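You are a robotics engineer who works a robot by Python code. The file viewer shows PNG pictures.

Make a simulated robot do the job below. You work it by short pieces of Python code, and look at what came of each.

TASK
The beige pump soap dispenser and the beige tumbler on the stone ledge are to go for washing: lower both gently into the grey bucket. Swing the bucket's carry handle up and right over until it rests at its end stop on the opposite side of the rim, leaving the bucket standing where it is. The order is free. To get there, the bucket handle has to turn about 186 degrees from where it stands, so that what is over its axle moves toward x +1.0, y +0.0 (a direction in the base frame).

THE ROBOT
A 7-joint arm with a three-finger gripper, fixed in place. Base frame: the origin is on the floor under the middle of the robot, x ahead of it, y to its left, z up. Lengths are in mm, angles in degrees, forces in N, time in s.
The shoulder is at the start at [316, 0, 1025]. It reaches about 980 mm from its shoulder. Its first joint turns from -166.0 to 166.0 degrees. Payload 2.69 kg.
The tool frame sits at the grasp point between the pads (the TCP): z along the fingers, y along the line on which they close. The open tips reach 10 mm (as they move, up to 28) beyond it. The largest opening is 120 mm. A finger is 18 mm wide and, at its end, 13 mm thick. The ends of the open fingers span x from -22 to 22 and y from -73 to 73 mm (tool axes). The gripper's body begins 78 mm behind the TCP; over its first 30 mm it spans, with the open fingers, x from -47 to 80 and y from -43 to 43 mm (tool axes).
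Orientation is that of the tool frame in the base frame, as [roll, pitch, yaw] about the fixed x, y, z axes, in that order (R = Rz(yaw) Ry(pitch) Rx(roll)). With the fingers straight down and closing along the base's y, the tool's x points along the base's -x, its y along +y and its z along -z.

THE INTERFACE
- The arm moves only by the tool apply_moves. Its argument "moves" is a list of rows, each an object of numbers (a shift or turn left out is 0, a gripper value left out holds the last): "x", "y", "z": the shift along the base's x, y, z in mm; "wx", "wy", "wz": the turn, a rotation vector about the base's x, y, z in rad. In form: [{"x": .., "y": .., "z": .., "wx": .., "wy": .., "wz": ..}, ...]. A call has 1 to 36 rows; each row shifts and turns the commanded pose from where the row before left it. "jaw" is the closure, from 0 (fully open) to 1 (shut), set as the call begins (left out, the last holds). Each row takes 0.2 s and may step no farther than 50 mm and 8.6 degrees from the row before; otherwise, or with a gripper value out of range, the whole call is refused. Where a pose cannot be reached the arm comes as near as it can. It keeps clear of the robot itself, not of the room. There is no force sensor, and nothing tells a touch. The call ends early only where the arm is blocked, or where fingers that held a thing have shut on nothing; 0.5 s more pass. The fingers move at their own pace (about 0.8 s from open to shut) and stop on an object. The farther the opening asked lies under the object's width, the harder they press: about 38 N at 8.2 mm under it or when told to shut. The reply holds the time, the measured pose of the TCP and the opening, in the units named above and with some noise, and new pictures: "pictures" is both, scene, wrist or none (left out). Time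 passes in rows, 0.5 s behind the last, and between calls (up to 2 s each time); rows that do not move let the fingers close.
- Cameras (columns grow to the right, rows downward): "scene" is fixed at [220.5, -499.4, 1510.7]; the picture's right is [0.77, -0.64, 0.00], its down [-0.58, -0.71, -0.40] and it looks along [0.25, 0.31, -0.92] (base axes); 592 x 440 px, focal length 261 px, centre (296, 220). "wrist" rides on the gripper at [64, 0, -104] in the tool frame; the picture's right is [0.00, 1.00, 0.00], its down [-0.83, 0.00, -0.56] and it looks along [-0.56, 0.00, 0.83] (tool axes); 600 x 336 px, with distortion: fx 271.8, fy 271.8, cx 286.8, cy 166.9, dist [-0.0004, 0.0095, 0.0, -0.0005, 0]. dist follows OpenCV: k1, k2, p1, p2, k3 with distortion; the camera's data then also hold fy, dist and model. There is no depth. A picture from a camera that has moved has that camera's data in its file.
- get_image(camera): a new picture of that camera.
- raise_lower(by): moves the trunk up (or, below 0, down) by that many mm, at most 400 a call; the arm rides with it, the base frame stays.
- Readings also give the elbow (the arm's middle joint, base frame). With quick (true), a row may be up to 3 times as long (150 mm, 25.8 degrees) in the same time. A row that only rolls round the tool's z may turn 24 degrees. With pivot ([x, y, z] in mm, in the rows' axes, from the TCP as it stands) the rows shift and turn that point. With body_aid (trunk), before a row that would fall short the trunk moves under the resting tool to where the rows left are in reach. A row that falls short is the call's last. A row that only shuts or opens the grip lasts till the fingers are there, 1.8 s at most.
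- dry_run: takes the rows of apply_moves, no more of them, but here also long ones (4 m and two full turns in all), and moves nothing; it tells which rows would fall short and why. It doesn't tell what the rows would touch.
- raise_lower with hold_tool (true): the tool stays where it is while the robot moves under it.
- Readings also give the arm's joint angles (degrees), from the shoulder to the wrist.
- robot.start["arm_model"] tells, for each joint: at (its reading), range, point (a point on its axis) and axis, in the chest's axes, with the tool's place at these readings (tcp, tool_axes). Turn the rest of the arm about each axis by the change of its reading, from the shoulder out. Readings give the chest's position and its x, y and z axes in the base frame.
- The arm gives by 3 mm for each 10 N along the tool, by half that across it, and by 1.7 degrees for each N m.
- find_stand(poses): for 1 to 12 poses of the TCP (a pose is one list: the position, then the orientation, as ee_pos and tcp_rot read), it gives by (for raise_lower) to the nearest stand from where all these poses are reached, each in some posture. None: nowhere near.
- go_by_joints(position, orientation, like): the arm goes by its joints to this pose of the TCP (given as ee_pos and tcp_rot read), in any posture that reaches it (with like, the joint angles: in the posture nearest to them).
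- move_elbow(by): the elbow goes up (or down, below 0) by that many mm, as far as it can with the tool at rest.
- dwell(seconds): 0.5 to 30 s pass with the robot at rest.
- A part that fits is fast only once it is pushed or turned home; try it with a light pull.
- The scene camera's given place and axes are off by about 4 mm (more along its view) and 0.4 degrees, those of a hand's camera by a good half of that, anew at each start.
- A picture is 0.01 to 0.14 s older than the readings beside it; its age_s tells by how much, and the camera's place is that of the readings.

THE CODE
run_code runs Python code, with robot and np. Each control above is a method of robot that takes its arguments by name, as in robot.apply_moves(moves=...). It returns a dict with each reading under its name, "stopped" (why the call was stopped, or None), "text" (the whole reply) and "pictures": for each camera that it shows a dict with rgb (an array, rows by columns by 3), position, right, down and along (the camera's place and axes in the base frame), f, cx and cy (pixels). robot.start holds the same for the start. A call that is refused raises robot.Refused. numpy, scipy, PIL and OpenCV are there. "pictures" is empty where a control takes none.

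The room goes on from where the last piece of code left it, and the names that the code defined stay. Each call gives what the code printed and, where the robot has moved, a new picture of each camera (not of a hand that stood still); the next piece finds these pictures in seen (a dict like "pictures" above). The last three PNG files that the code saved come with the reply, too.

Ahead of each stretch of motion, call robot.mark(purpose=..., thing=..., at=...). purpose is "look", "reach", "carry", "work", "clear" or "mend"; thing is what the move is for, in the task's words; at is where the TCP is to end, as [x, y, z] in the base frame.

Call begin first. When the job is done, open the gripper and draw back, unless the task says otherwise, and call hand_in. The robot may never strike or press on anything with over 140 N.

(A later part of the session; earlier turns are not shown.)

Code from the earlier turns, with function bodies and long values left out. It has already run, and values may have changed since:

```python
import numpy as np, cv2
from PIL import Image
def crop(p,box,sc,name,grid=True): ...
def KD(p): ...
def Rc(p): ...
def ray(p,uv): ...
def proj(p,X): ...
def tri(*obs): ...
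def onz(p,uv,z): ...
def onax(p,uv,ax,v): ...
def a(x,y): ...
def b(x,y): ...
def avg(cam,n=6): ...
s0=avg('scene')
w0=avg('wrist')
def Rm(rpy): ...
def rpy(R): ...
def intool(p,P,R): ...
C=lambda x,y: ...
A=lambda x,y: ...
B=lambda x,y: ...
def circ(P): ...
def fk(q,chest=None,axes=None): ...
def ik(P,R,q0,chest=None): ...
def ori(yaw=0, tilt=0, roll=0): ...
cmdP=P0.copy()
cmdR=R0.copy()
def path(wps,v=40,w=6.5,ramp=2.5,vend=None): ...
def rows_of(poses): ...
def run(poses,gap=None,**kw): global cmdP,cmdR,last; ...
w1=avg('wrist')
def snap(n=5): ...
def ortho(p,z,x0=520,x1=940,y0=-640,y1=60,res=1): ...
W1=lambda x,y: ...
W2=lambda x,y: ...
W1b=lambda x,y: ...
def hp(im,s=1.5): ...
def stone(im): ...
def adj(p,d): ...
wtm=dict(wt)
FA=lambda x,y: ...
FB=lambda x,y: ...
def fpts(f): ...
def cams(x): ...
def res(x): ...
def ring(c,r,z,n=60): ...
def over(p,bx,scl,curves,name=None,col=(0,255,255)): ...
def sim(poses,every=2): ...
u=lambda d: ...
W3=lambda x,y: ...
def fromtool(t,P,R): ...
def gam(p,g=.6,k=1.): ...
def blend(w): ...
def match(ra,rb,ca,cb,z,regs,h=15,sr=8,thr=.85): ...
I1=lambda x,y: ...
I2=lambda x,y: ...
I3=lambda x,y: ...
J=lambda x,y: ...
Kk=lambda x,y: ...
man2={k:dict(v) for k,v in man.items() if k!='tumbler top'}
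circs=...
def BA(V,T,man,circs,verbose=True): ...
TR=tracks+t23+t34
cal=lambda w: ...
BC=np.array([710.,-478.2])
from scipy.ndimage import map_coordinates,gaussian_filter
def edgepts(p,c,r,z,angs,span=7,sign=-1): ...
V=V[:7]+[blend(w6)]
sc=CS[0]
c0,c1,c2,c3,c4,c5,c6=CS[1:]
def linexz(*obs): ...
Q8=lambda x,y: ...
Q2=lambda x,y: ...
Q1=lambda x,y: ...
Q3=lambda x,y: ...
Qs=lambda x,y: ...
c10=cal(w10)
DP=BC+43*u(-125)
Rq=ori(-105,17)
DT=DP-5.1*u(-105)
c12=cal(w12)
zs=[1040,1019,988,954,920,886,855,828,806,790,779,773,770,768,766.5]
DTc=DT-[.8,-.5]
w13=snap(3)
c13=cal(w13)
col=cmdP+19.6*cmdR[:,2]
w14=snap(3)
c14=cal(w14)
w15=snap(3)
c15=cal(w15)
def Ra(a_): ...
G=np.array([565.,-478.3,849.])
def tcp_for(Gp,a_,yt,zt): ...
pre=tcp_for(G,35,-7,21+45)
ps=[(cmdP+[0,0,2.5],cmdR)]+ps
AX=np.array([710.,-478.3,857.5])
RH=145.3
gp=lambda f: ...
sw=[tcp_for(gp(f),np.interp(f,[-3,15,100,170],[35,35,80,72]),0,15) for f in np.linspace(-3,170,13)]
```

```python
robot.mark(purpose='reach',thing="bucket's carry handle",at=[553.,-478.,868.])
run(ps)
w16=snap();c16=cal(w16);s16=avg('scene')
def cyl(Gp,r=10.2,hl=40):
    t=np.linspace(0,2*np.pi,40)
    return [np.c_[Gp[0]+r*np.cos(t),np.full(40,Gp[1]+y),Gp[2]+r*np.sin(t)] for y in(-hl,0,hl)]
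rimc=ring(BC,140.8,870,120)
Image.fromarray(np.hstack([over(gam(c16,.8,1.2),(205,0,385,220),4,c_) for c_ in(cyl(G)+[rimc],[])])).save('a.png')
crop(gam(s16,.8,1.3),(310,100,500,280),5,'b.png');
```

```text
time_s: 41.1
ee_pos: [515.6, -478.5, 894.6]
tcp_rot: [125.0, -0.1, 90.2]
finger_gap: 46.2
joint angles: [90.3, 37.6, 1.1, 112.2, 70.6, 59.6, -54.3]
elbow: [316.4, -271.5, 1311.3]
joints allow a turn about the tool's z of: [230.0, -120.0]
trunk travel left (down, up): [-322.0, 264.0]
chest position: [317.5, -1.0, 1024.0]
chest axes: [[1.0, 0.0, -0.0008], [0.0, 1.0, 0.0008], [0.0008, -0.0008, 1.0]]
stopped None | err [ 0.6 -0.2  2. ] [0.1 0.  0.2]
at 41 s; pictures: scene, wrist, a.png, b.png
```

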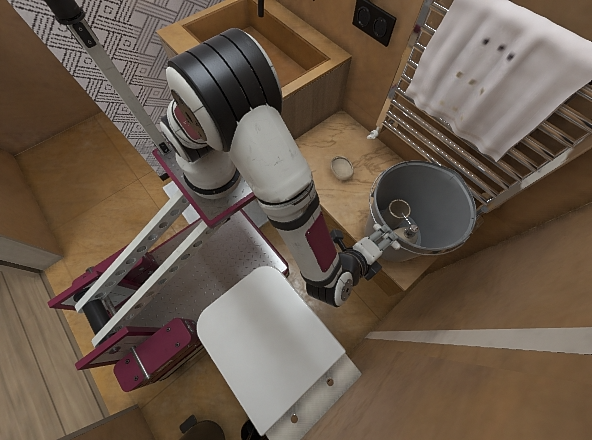

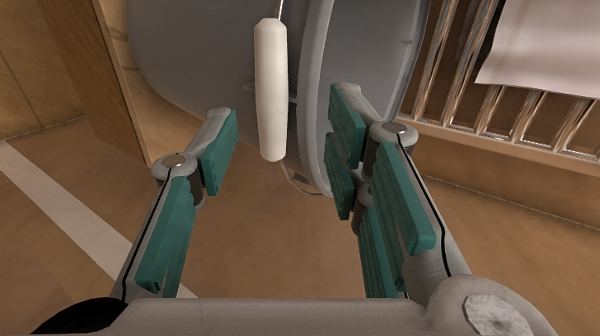

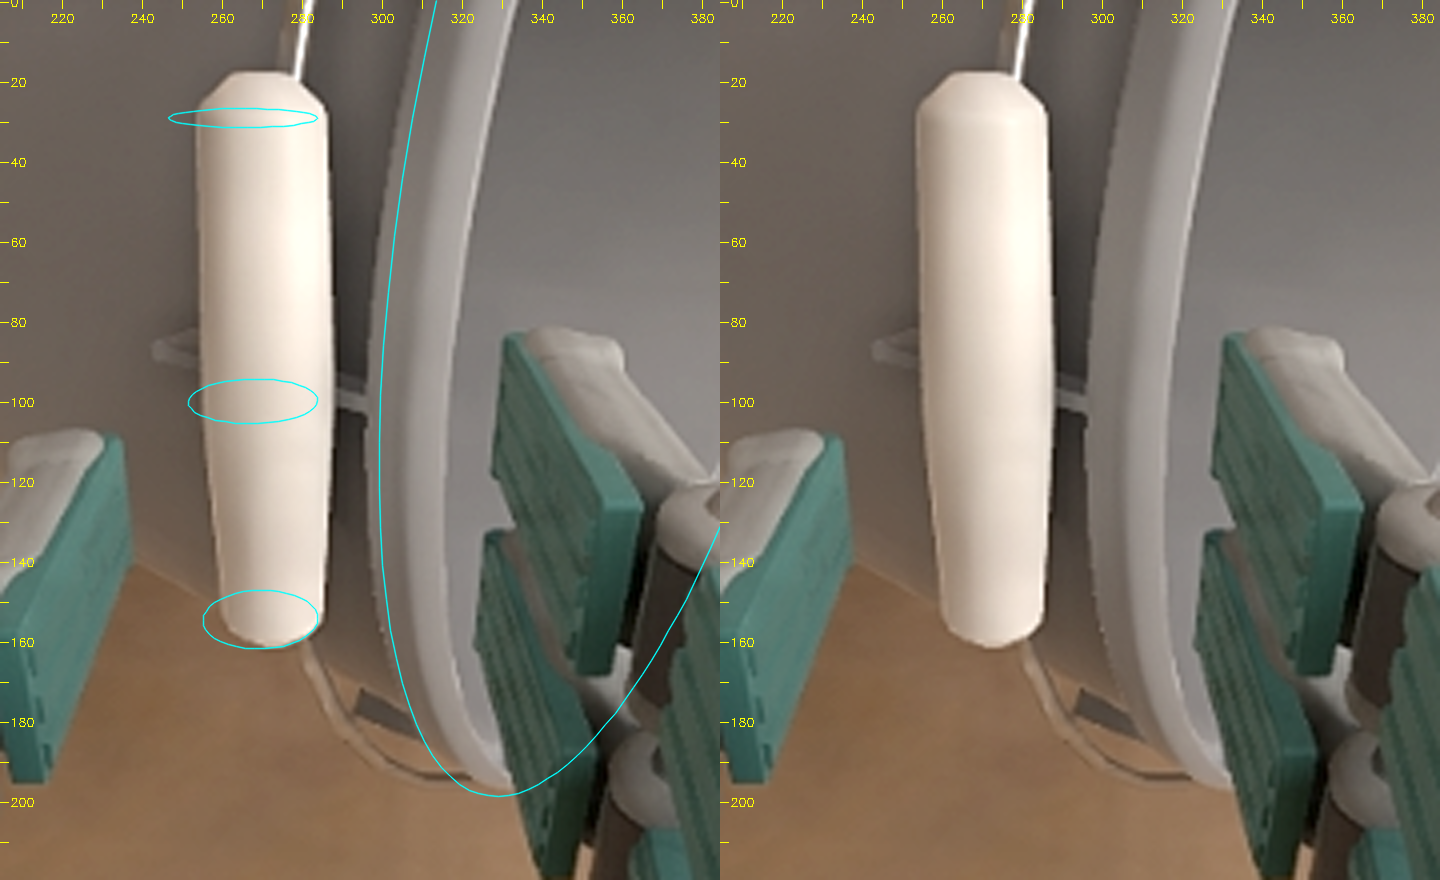

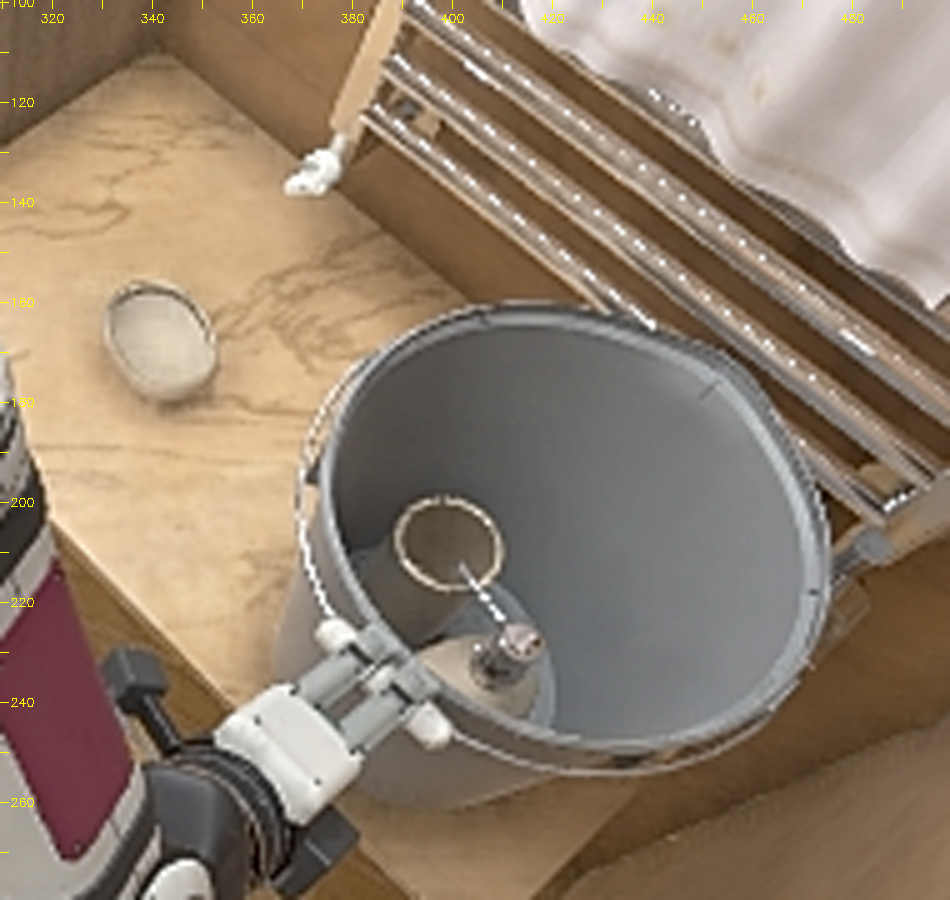

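```python
Q=lambda x,y:(205+(x-720)/4-.5,y/4-.5)
print('grip',linexz((c16,Q(988.5,390)),(c1,W1b(509,197))),linexz((c16,Q(988.5,390)),(c0,B(521,360))),linexz((c16,Q(988.5,390)),(sc,A(255,692))))
print('width',np.linalg.norm(onax(c16,Q(922,390),1,-478.3)-onax(c16,Q(1055,390),1,-478.3)))
print('ends',onax(c16,Q(982,72),0,564),onax(c16,Q(993,647),0,559),onax(c1,W1b(690,203),0,564),onax(c1,W1b(324,190),0,564))
print('rib',[onax(c16,Q(*q),1,-478.3) for q in[(872,349),(915,330),(915,365),(1058,400),(1085,405)]])
print('rim lower edge',[onax(c16,Q(1088,420),0,x) for x in(569,571,573)])
print('towel corner',tri((sc,(496,161)),(c16,(475.5,82.5))))
crop(gam(c16,.8,1.2),(390,0,600,170),5,'a.png');
crop(gam(c16,.9,1.7),(235,70,315,120),12,'b.png');
print('far pivot',tri((sc,A(903,711)),(c16,Q(1215,775))))
```

```text
grip [563.4 853.4] [558.9 856.9] [561.8 854.7]
width 21.441727199437427
ends [ 564.  -432.6  853.3] [ 559.  -518.6  856.4] [ 564.  -428.1  855.7] [ 564.  -525.5  847. ]
rib [array([ 575.2, -478.3,  818.4]), array([ 588.5, -478.3,  817. ]), array([ 572.8, -478.3,  830.4]), array([ 572.8, -478.3,  860. ]), array([ 573.4, -478.3,  864.7])]
rim lower edge [array([ 569. , -478.7,  868.1]), array([ 571. , -479.6,  866.8]), array([ 573. , -480.4,  865.6])]
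towel corner (array([ 887.4, -526.5,  953.2]), [array([-0.1, -0.1]), array([-0.2,  0.2])])
far pivot (array([ 710. , -634.8,  848. ]), [array([-1.2,  6.9]), array([10.6, -9.4])])
at 41 s; pictures: a.png, b.png
```

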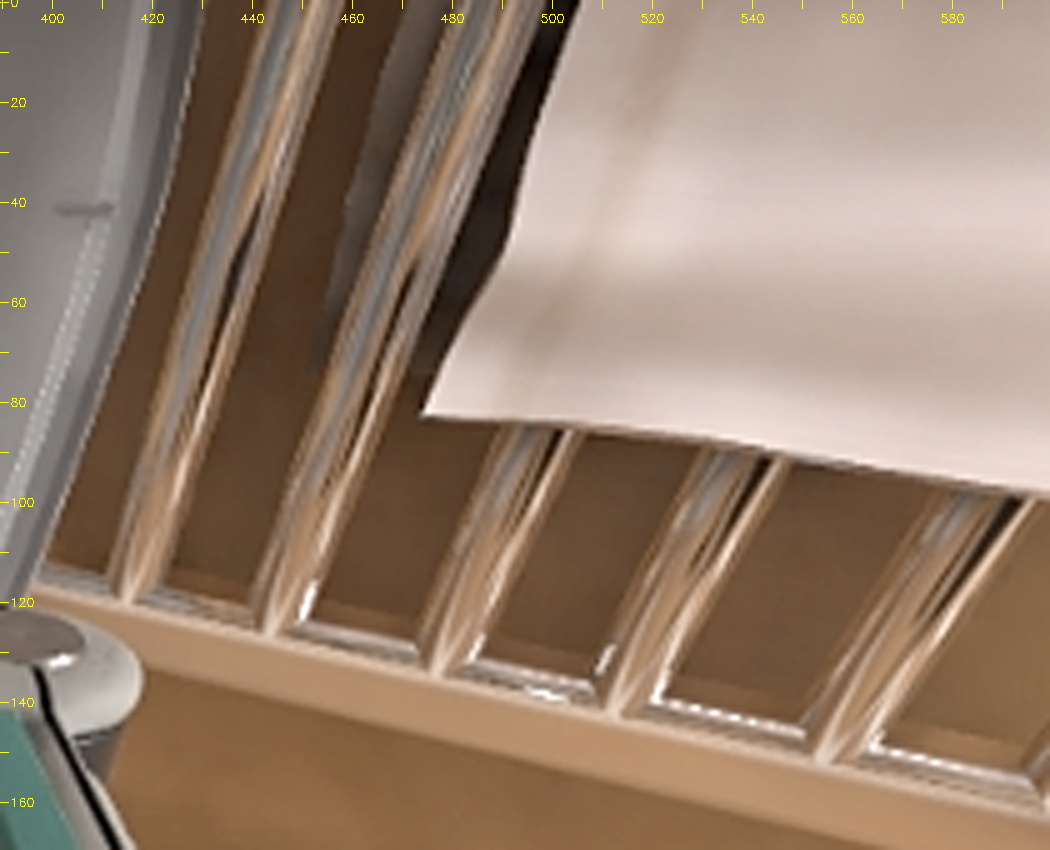

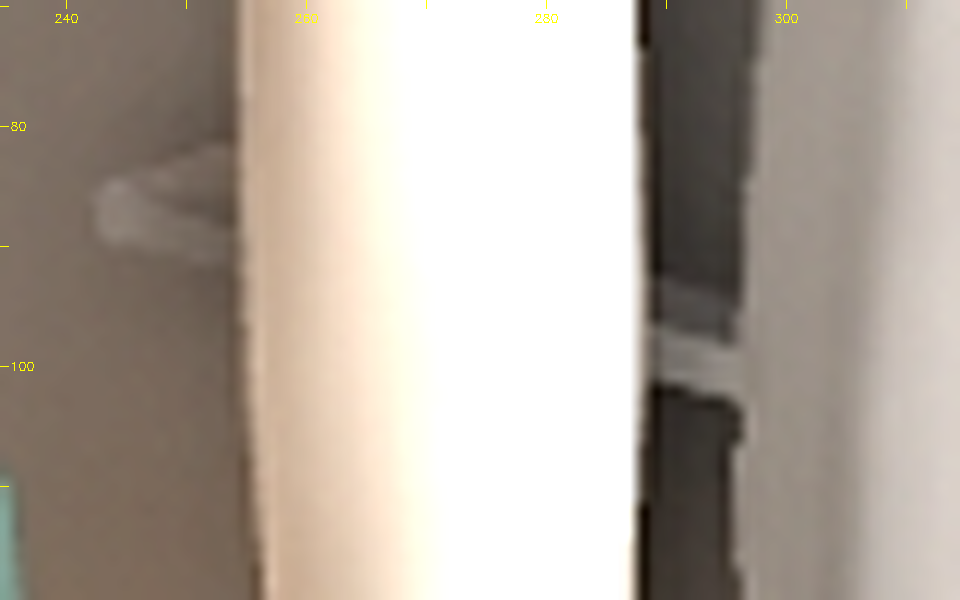

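```python
i1=crop(gam(w1,1,1),(90,75,175,105),14,'/tmp/t.jpg');i2=crop(gam(w0,1,1),(178,162,263,192),14,'/tmp/t.jpg')
Image.fromarray(np.vstack([i1,i2])).save('a.png')
def prof_edges(p,P1,P2):
    t=np.linspace(0,1,400)[:,None];Ps=np.array(P1)*(1-t)+np.array(P2)*t;uv=proj(p,Ps)
    g=(p['rgb'][...,2].astype(float)/255)**2.2
    v=map_coordinates(g,uv[:,::-1].T,order=3);d=np.gradient(v);return uv[d.argmax()],uv[d.argmin()]
gm={}
for k,p in((0,sc),(1,c0),(2,c1),(8,c16)):
    Gc=np.array([562,-478.3,854.]);v_=Gc-p['position'];n_=np.array([-v_[2],0,v_[0]]);n_/=np.linalg.norm(n_)
    E=np.array([prof_edges(p,Gc+[0,y,0]-15*n_,Gc+[0,y,0]+14*n_) for y in np.linspace(-12,12,9)]).mean(0)
    gm[k]=tuple(E.mean(0));print(k,E.ravel(),man2['grip mid'].get(k))
V=V[:8]+[blend(w16)]
man2['grip mid']=gm;man2['towel']={0:(496,161),8:(474.5,82.3)};man2['spoutmark'][8]=(406.5,41.3)
circs['rimout']=([710,-478,141,870],{6:[I3(*q) for q in[(1336,402),(1230,565),(1100,720),(870,925)]],2:[W1b(*q) for q in[(105,540),(500,242),(1081,740)]]})
CS,DS,DW,ZL=BA(V,TR,man2,circs)
```

```text
0 [383.7 238.2 388.9 233.4] (386.375, 236.0)
1 [218.6 170.3 218.5 178.8] (219.625, 174.5)
2 [126.9  81.3 129.1  95.5] (131.3, 88.9)
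8 [255.6 102.3 287.3 101.9] None
90.77429420619718 812
[[ 0.98  2.08 -6.18  0.04 -0.51 -0.49]
 [ 2.54  1.02  5.22 -0.1  -0.27 -0.07]
 [ 0.13  0.38 -0.07  0.04 -0.03  0.07]
 [ 0.06  0.13  0.17  0.05  0.   -0.02]
 [ 0.21 -0.1   0.03  0.   -0.04 -0.03]
 [ 0.25 -0.65 -0.07 -0.1  -0.04 -0.03]
 [-0.28  0.   -0.    0.    0.04 -0.03]
 [-0.14 -0.33 -0.05 -0.02  0.02  0.01]
 [-0.21  0.39 -0.37  0.01  0.01  0.01]
 [-0.13  0.1   0.08  0.02  0.01 -0.01]]
ledge 610.2662078482622 0.9683976450964656 [  9.63 -36.     8.65  12.77  59.63  60.78]
floor [ 710.2 -478.3  102.1  615. ] [0.6 0.5 0.7 1.6]
trim [887.1 -74.3  36.1 714.7] [0.7 0.4 0.2 1.1]
obot [ 707.3 -478.   101.4  614.9] [1.7 0.8 1.4 2.7]
rimout [ 709.1 -478.1  140.1  870.8] [0.8 0.6 0.6 0.9]
pump top [ 867.4 -246.8  776.3]
nozzle [ 807.  -224.9  762.1]
spoutmark [ 843.8 -478.1  861.6]
rimmark+y [ 776.4 -361.9  865.2]
rimmark-y [ 643.7 -594.8  862.2]
valve tip [ 872.3 -154.7  722.8]
rad corner [ 907.4 -162.8  767.4]
lug+y [ 641.5 -360.   817.2]
ledge c [ 591.3 -640.8  610.2]
grip mid [ 562.7 -478.7  853.5]
pivot [ 709.  -333.3  858.7]
towel [ 889.  -526.9  951.9]
at 41 s; pictures: a.png
```

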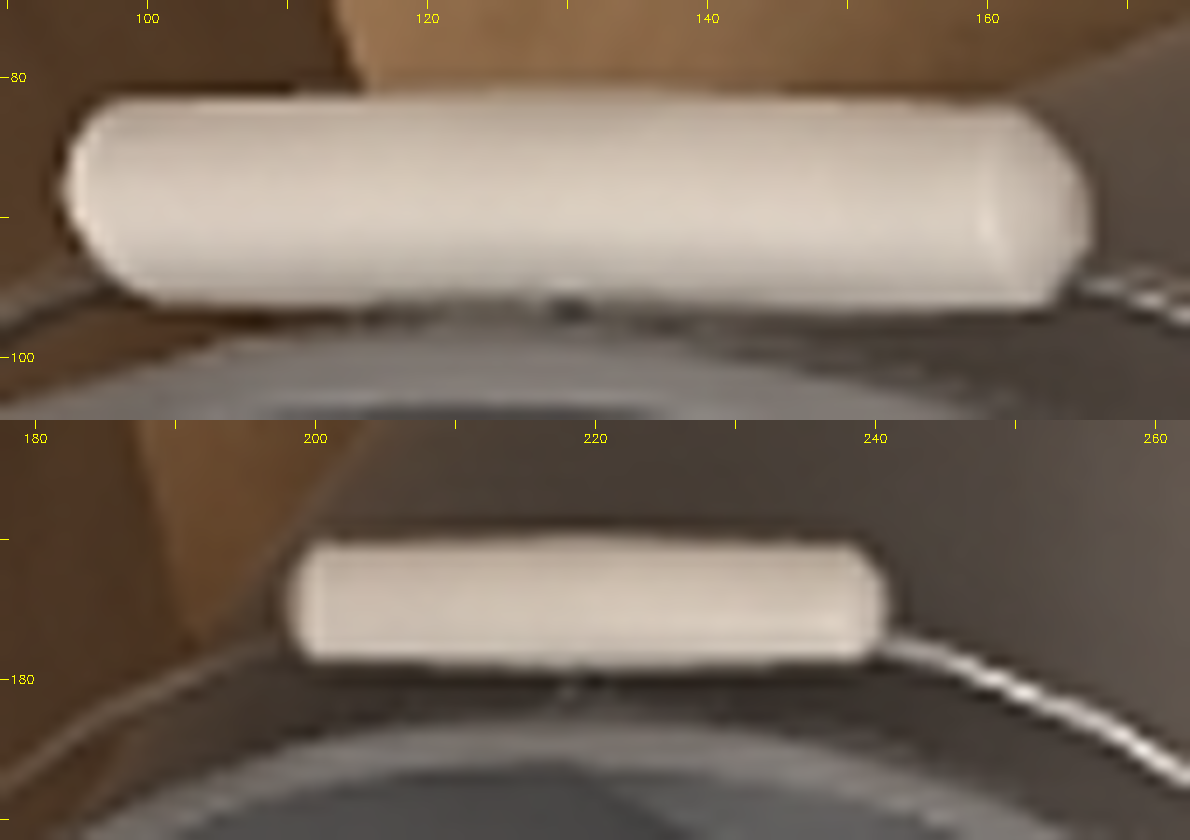

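```python
wtc=adj(wtm,DW);sc=CS[0]
AX=np.array([709.5,-478.3,858.7]);RH=146.9;G=gp(-2);print(G)
OFF=np.array([.5,0,1.7])
def hp_(f,a_,yt,zt):
    p,R=tcp_for(gp(f),a_,yt,zt);return p-OFF,R
hook=hp_(-2,31,-19+10.3+3,28-10)
run(path([hook],v=18,ramp=2),gap=38)
w17=snap();c17=cal(w17)
rimc=ring([709.1,-478.1],140.1,870.8,120)[40:80]
Image.fromarray(np.hstack([over(gam(c17,.8,1.2),(195,0,375,230),4,c_) for c_ in(cyl(G)+[rimc],[])])).save('a.png')
print(w17['R'].T@(G-w17['P']))
```

```text
[ 562.7 -478.3  853.6]
time_s: 42.3
ee_pos: [546.2, -479.6, 872.2]
tcp_rot: [120.2, 0.0, 90.2]
finger_gap: 39.1
joint angles: [90.1, 42.6, 4.2, 111.6, 76.6, 59.3, -59.7]
elbow: [318.9, -293.0, 1288.1]
joints allow a turn about the tool's z of: [230.0, -230.0]
trunk travel left (down, up): [-322.0, 264.0]
chest position: [316.6, 0.3, 1024.6]
chest axes: [[1.0, -0.0001, -0.0003], [0.0001, 1.0, 0.0006], [0.0003, -0.0006, 1.0]]
stopped None | err [-3.5 -1.3  6.2] [ 0.  -0.8  0.2]
[ 1.2 -7.8 23.6]
at 42 s; pictures: scene, wrist, a.png
```

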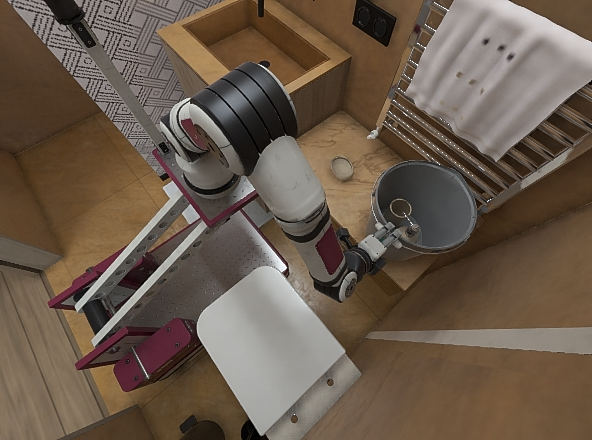

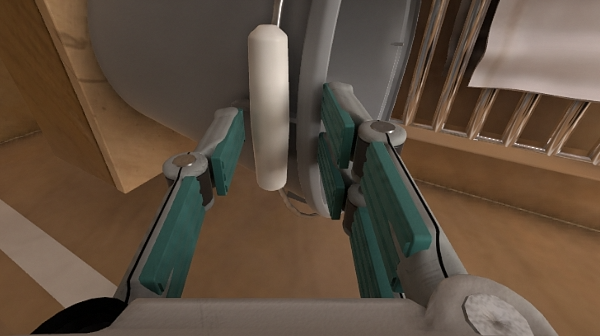

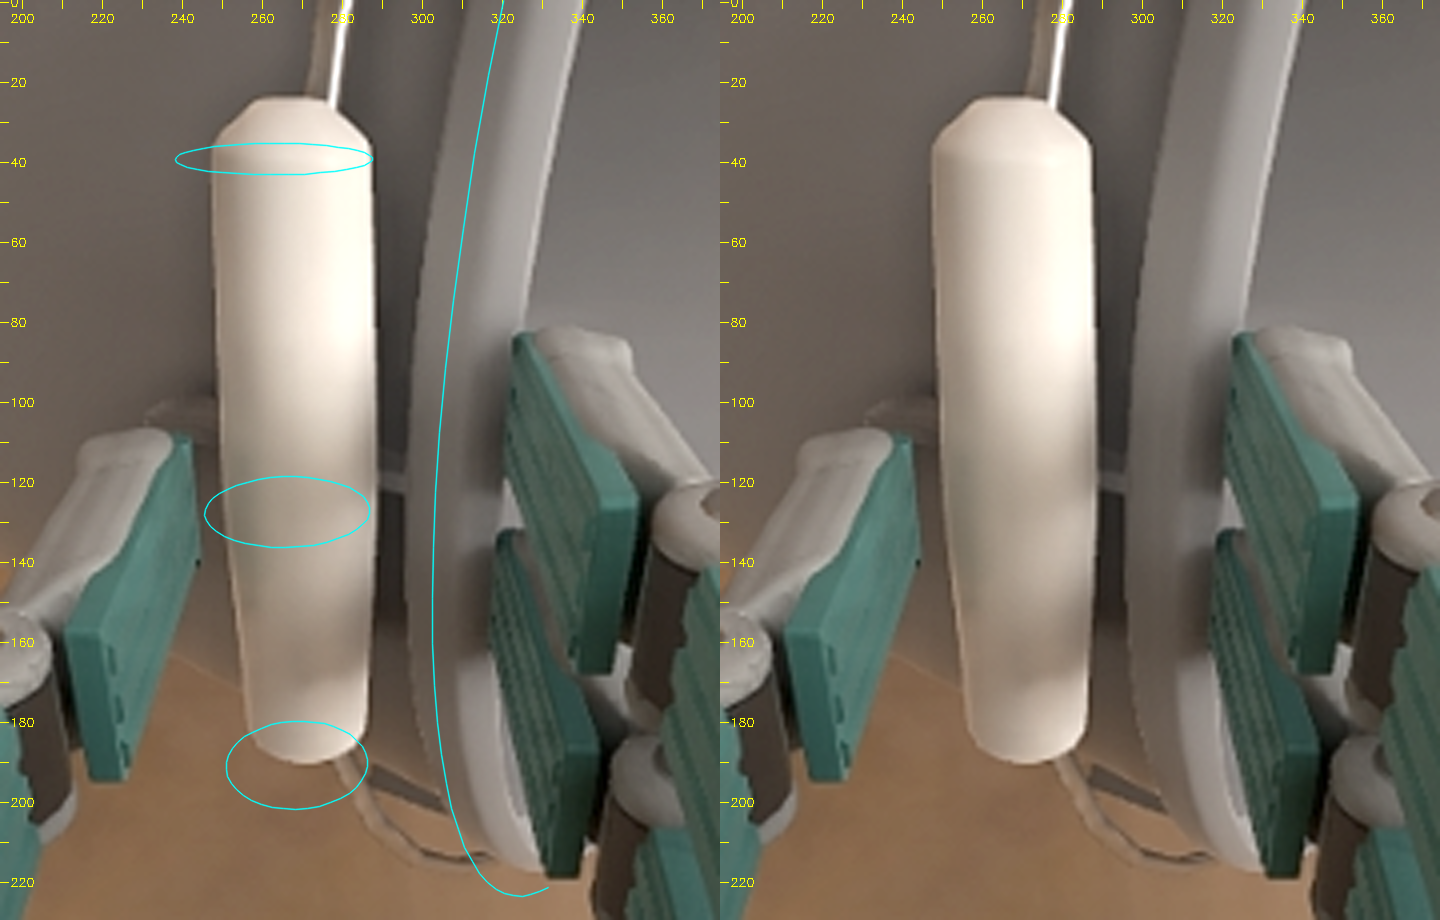

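```python
s17=avg('scene')
bx=(355,150,490,270)
i1=crop(gam(s16,.8,1.3),bx,5,'/tmp/t.jpg');i2=crop(gam(s17,.8,1.3),bx,5,'/tmp/t.jpg')
df=dict(s17);df['rgb']=np.clip(128+3*(s17['rgb'].astype(int)-s16['rgb']),0,255).astype(np.uint8)
df0=dict(s17);df0['rgb']=np.clip(128+3*(s16['rgb'].astype(int)-s0['rgb']),0,255).astype(np.uint8)
Image.fromarray(np.vstack([np.hstack([i1,i2]),np.hstack([crop(df0,bx,5,'/tmp/t.jpg'),crop(df,bx,5,'/tmp/t.jpg')])])).save('a.png')
c16=cal(w16)
Q7=lambda x,y:(195+(x-720)/4-.5,y/4-.5)
print('rim top w16',[onax(c16,Q(1165,450),0,x) for x in(570,574,578,582)],'band',[onax(c16,Q(1125,450),0,x) for x in(569,573)])
print('rim w17',[onax(c17,Q7(1215,600),0,x) for x in(570,574,578,582)],'low',[onax(c17,Q7(1126,560),0,x) for x in(569,573)])
print('grip w17',onax(c17,Q7(1020,500),1,-478.5),np.linalg.norm(onax(c17,Q7(941,500),1,-478.5)-onax(c17,Q7(1098,500),1,-478.5)),onax(c17,Q7(1008,97),0,564),onax(c17,Q7(1008,97),0,568))
print('upper tip',w17['P']+w17['R']@[0,19.55,28],'lower tip',w17['P']+w17['R']@[0,-19.55,28])
def shift(pa,pb,uv,h=7):
    f=lambda p:cv2.cvtColor(p['rgb'],cv2.COLOR_RGB2GRAY)
    q,_,_=cv2.calcOpticalFlowPyrLK(f(pa),f(pb),np.float32([[uv]]),None,winSize=(2*h+1,2*h+1),maxLevel=1);return q[0,0]
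for uv,z in(((472,218),865),((451,177),862),((406,163),865),((435,251),850)):
    print(uv,onz(sc,shift(s16,s17,uv,4),z)-onz(sc,uv,z))
```

```text
rim top w16 [array([ 570. , -480.9,  881.1]), array([ 574. , -482.7,  879. ]), array([ 578. , -484.5,  876.8]), array([ 582. , -486.3,  874.7])] band [array([ 569. , -482. ,  874.8]), array([ 573. , -483.9,  872.5])]
rim w17 [array([ 570. , -487.3,  879.3]), array([ 574. , -489.8,  877.6]), array([ 578. , -492.2,  876. ]), array([ 582. , -494.7,  874.4])] low [array([ 569. , -484.6,  867.2]), array([ 573. , -486.9,  865.1])]
grip w17 [ 566.2 -478.5  853.2] 19.91153537044041 [ 564.  -432.8  854.7] [ 568.  -433.2  852. ]
upper tip [ 580.2 -479.5  875. ] lower tip [ 560.6 -479.5  841.2]
(472, 218) [4.2 0.8 0. ]
(451, 177) [ 2.8 -0.6  0. ]
(406, 163) [-0.7  0.3  0. ]
(435, 251) [ 4.9 -0.2  0. ]
at 42 s; pictures: a.png
```

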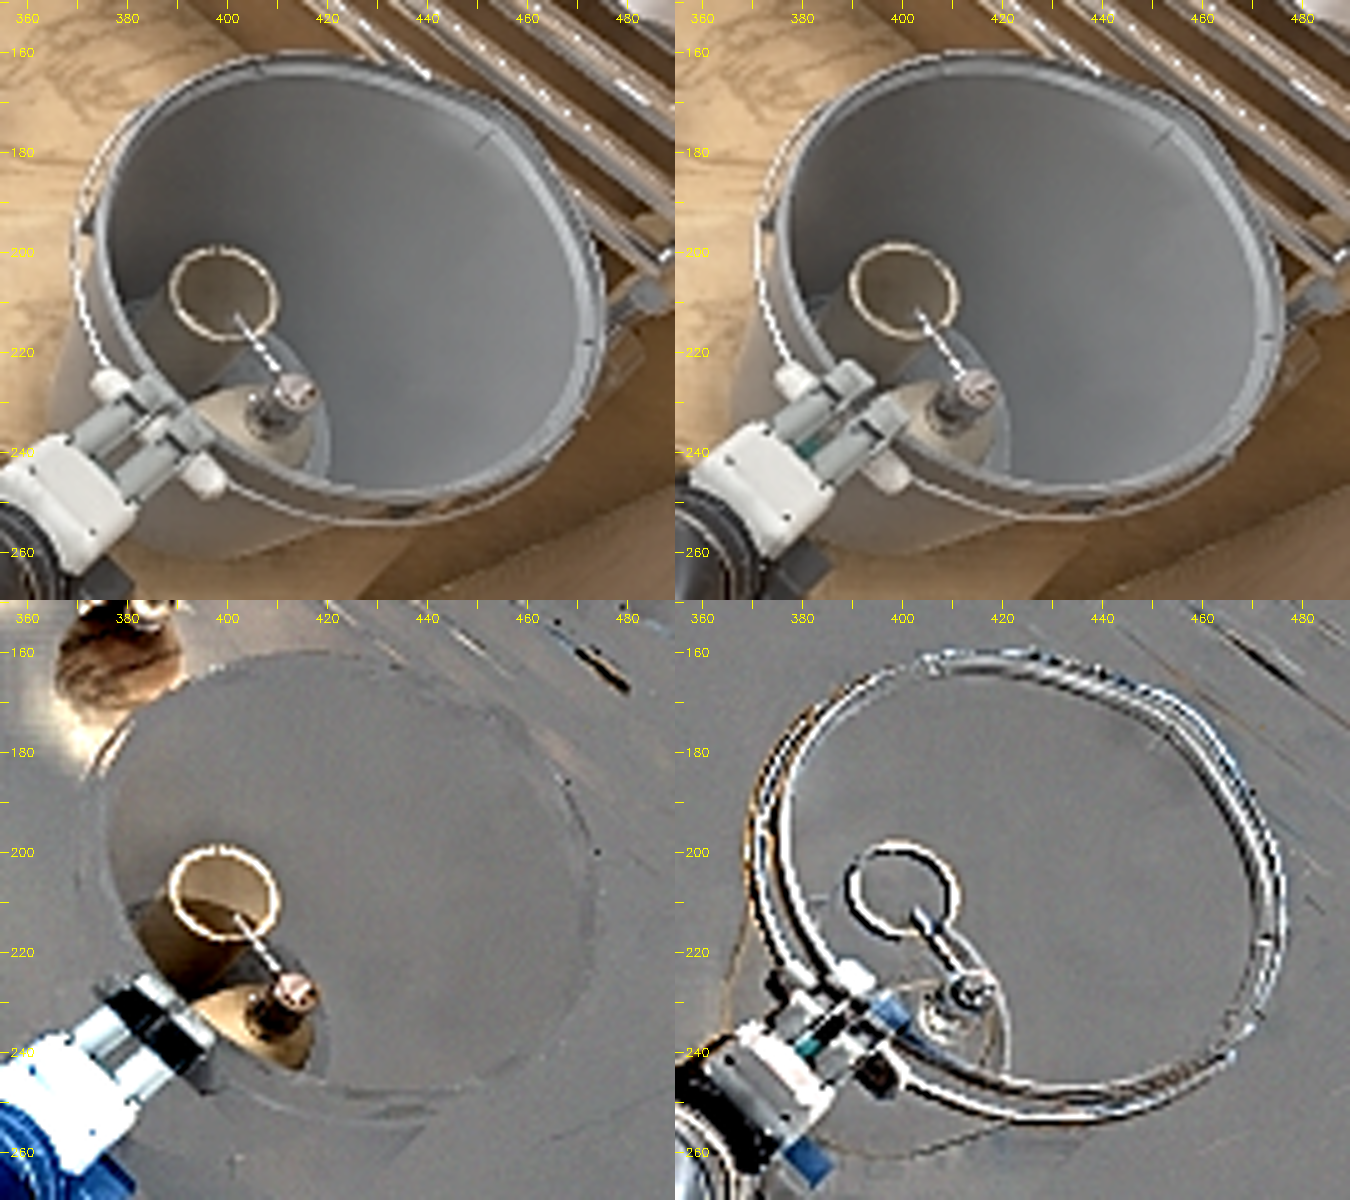

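```python
AX=np.array([713.4,-478.4,858.5]);G=gp(-2)
hook=hp_(-2,31,-12.2,17.5)
robot.mark(purpose='mend',thing="bucket's carry handle",at=[float(v) for v in hook[0]+OFF])
run([(np.array([546.,-478.4,871.5]),hook[1]),(np.array([549.,-478.4,872.5]),hook[1]),(np.array([554.5,-478.4,871.7]),hook[1]),hook],gap=50)
w18=snap();c18=cal(w18);s18=avg('scene')
rimc=[ring([713.1,-478.1],r,z,120)[40:80] for r,z in((140,865.5),(135.5,875.5))]
Image.fromarray(np.hstack([over(gam(c18,.8,1.2),(195,0,375,230),4,c_) for c_ in(cyl(G)+rimc,[])])).save('a.png')
print(w18['R'].T@(G-w18['P']))
for uv,z in(((472,218),865),((451,177),862),((435,251),850)):
    print(uv,onz(sc,shift(s16,s18,uv,4),z)-onz(sc,uv,z))
print(onz(sc,shift(s16,s18,(399,208),12),720)-onz(sc,(399,208),720))
```

```text
time_s: 43.4
ee_pos: [557.1, -478.6, 872.6]
tcp_rot: [121.0, 0.0, 90.2]
finger_gap: 50.1
joint angles: [89.0, 42.2, 4.5, 111.6, 77.0, 58.1, -59.0]
elbow: [325.2, -291.1, 1290.2]
joints allow a turn about the tool's z of: [230.0, -230.0]
trunk travel left (down, up): [-322.0, 264.0]
chest position: [317.7, -1.7, 1023.3]
chest axes: [[1.0, 0.0, -0.0008], [0.0, 1.0, 0.0009], [0.0008, -0.0009, 1.0]]
stopped None | err [-0.3 -0.2  1.5] [-0.   0.   0.2]
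[  0.2 -11.6  18. ]
(472, 218) [ 6.2 -0.5  0. ]
(451, 177) [ 6.1 -0.4  0. ]
(435, 251) [ 5.4 -0.3  0. ]
[ 5.1 -0.4  0. ]
at 43 s; pictures: scene, wrist, a.png
```

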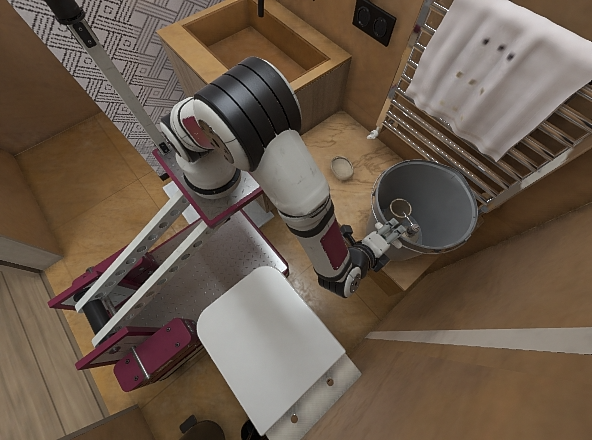

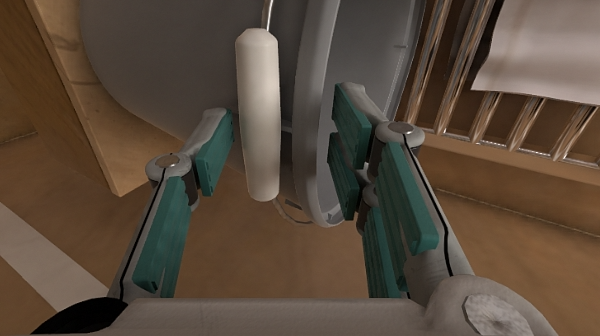

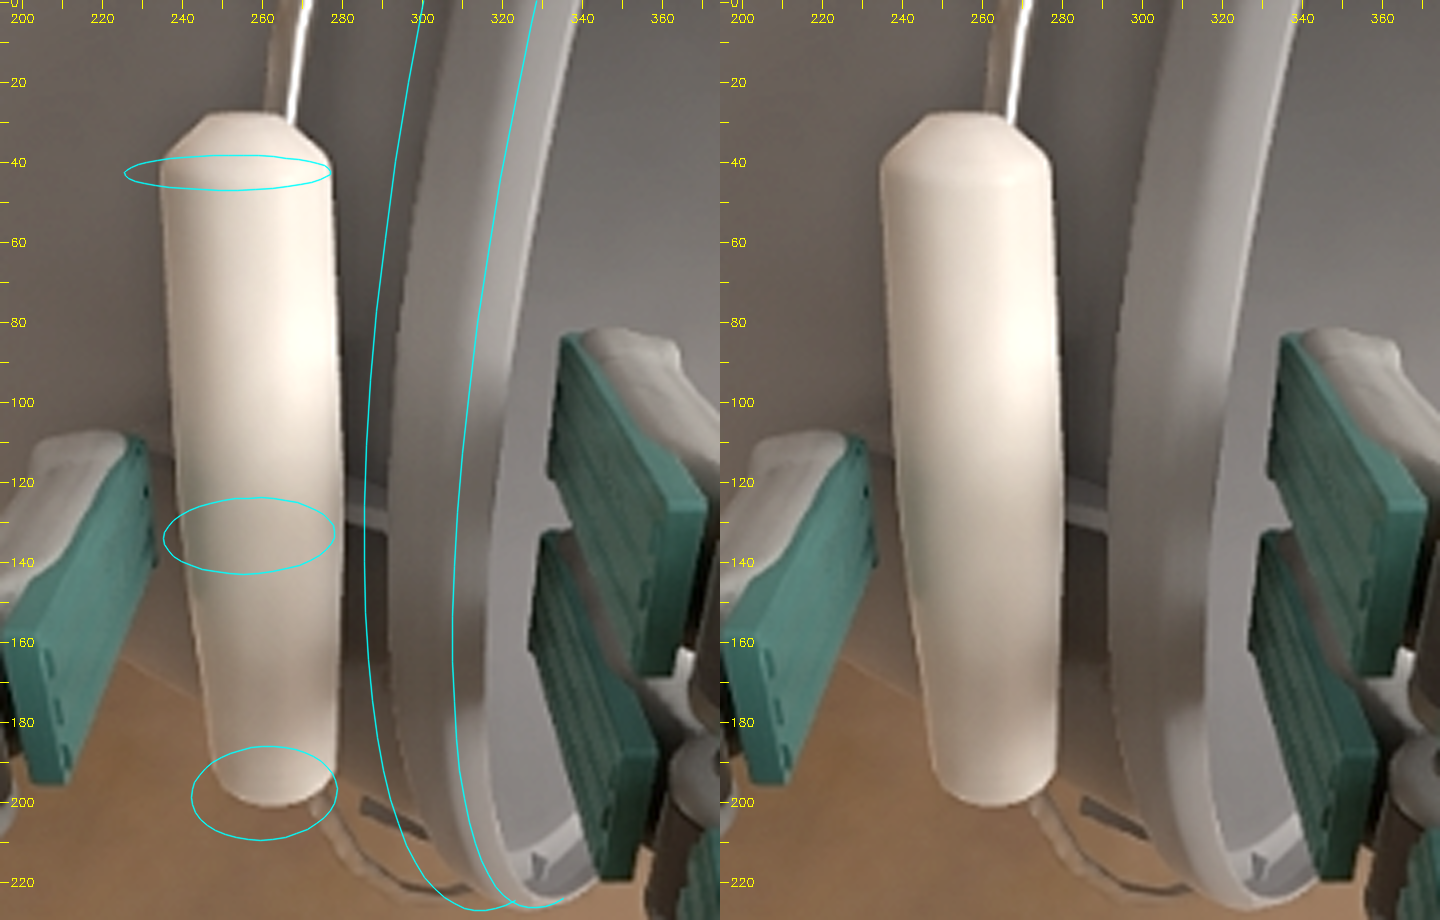

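```python
print('grip',onax(c18,Q7(980,520),1,-478.7),onax(c18,Q7(965,112),0,569))
AX=np.array([714.9,-478.6,858.7]);OFF=np.array([.1,0,1.6])
robot.mark(purpose='work',thing="bucket's carry handle",at=[850.,-478.,905.])
fs=[-2.3,-.8,2,6,10.5,15.5,21,27,33,38,42]
ps=[hp_(f,np.interp(f,[-2,12,42],[31,43,47]),-15,np.interp(f,[-2,20,42],[18,18,10])) for f in fs]
run(ps)
w19=snap(3);c19=cal(w19);s19=avg('scene',4)
G=gp(42)
Image.fromarray(np.hstack([over(gam(c19,.8,1.2),(195,0,375,230),4,c_) for c_ in(cyl(G,10,38),[])])).save('a.png')
def bshift(s):
    print('bucket',[onz(sc,shift(s16,s,uv,4),z)-onz(sc,uv,z) for uv,z in(((472,218),865),((451,177),862),((435,251),850),((372.5,194),830))])
bshift(s19)
```

```text
grip [ 570.7 -478.7  852. ] [ 569.  -433.3  854. ]
time_s: 46.0
ee_pos: [610.0, -478.2, 975.7]
tcp_rot: [137.0, -0.3, 89.9]
finger_gap: 50.1
joint angles: [73.0, 27.3, -2.0, 105.4, 58.6, 51.8, -24.5]
elbow: [376.9, -204.5, 1353.0]
joints allow a turn about the tool's z of: [200.0, -240.0]
trunk travel left (down, up): [-322.0, 264.0]
chest position: [317.7, -1.6, 1023.3]
chest axes: [[1.0, 0.0, -0.0009], [0.0, 1.0, 0.0007], [0.0009, -0.0007, 1.0]]
stopped None | err [0.2 0.4 2.8] [ 0.3 -0.  -0.1]
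bucket [array([ 6.2, -0.4,  0. ]), array([ 5.9, -0.2,  0. ]), array([2.2, 1.6, 0. ]), array([-43.9,  -0.6,   0. ])]
at 46 s; pictures: scene, wrist, a.png
```

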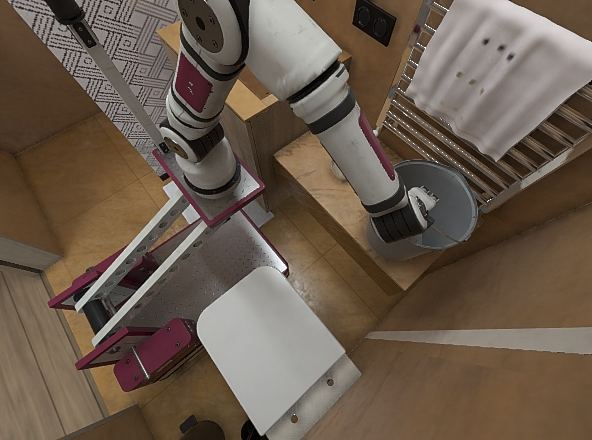

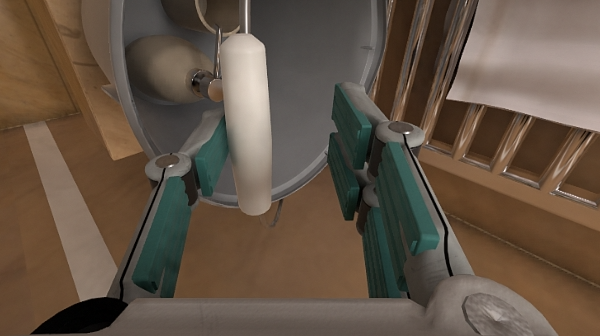

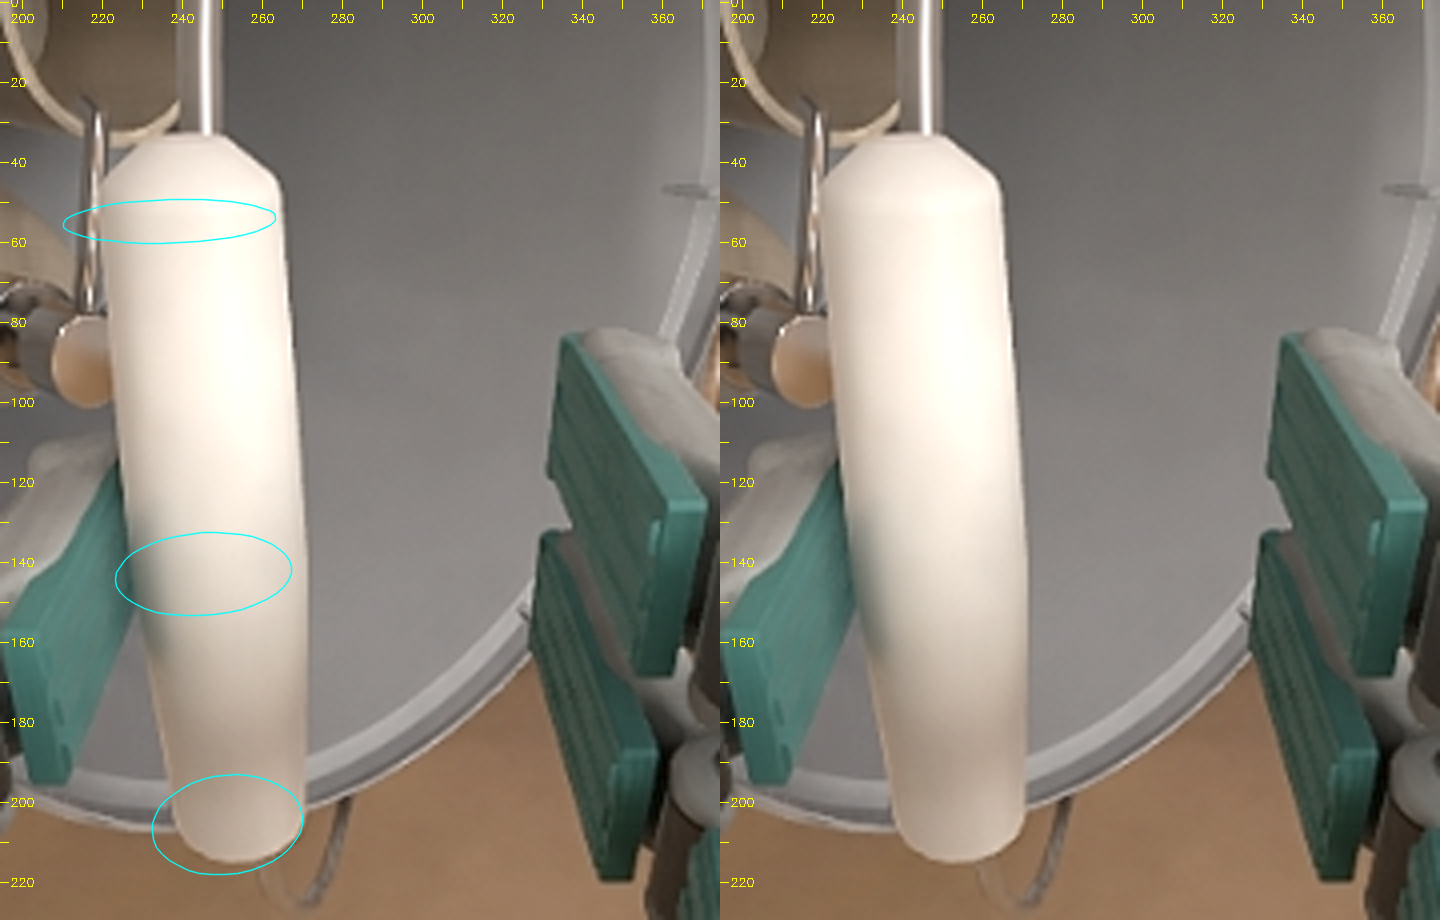

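```python
fs=[49,53,59,66,73,80,87,94,101,107,112,115]
ps=[hp_(f,np.interp(f,[48,115],[47,87]),0,10.5) for f in fs]
print(rows_of(ps)[0])
run(ps,gap=25)
w20=snap(3);c20=cal(w20);s20=avg('scene',4)
G=gp(115)
Image.fromarray(np.hstack([over(gam(c20,.8,1.1),(195,0,375,240),4,c_) for c_ in(cyl(G,10,38),[])])).save('a.png')
crop(gam(s20,.8,1.3),(345,100,535,280),5,'b.png');
bshift(s20)
```

```text
{'x': 1.5620025530494104, 'y': 0.0, 'z': 2.7814510367925322, 'wx': 0.0, 'wy': 0.01041987613130934, 'wz': 0.0}
time_s: 48.9
ee_pos: [777.9, -478.6, 1002.1]
tcp_rot: [177.2, -0.2, 90.0]
finger_gap: 25.0
joint angles: [38.7, 46.4, -17.7, 56.2, 15.4, 77.4, 36.0]
elbow: [550.7, -202.0, 1270.4]
joints allow a turn about the tool's z of: [150.0, -230.0]
trunk travel left (down, up): [-322.0, 264.0]
chest position: [318.0, -1.5, 1023.2]
chest axes: [[1.0, 0.0001, -0.0012], [-0.0001, 1.0, 0.0007], [0.0012, -0.0007, 1.0]]
stopped None | err [1.6 0.  1.4] [0.2 0.2 0. ]
bucket [array([5.5, 0. , 0. ]), array([  5.5, -13.6,   0. ]), array([-1.2,  3.6,  0. ]), array([ 5.9, -1. ,  0. ])]
at 49 s; pictures: scene, wrist, a.png, b.png
```

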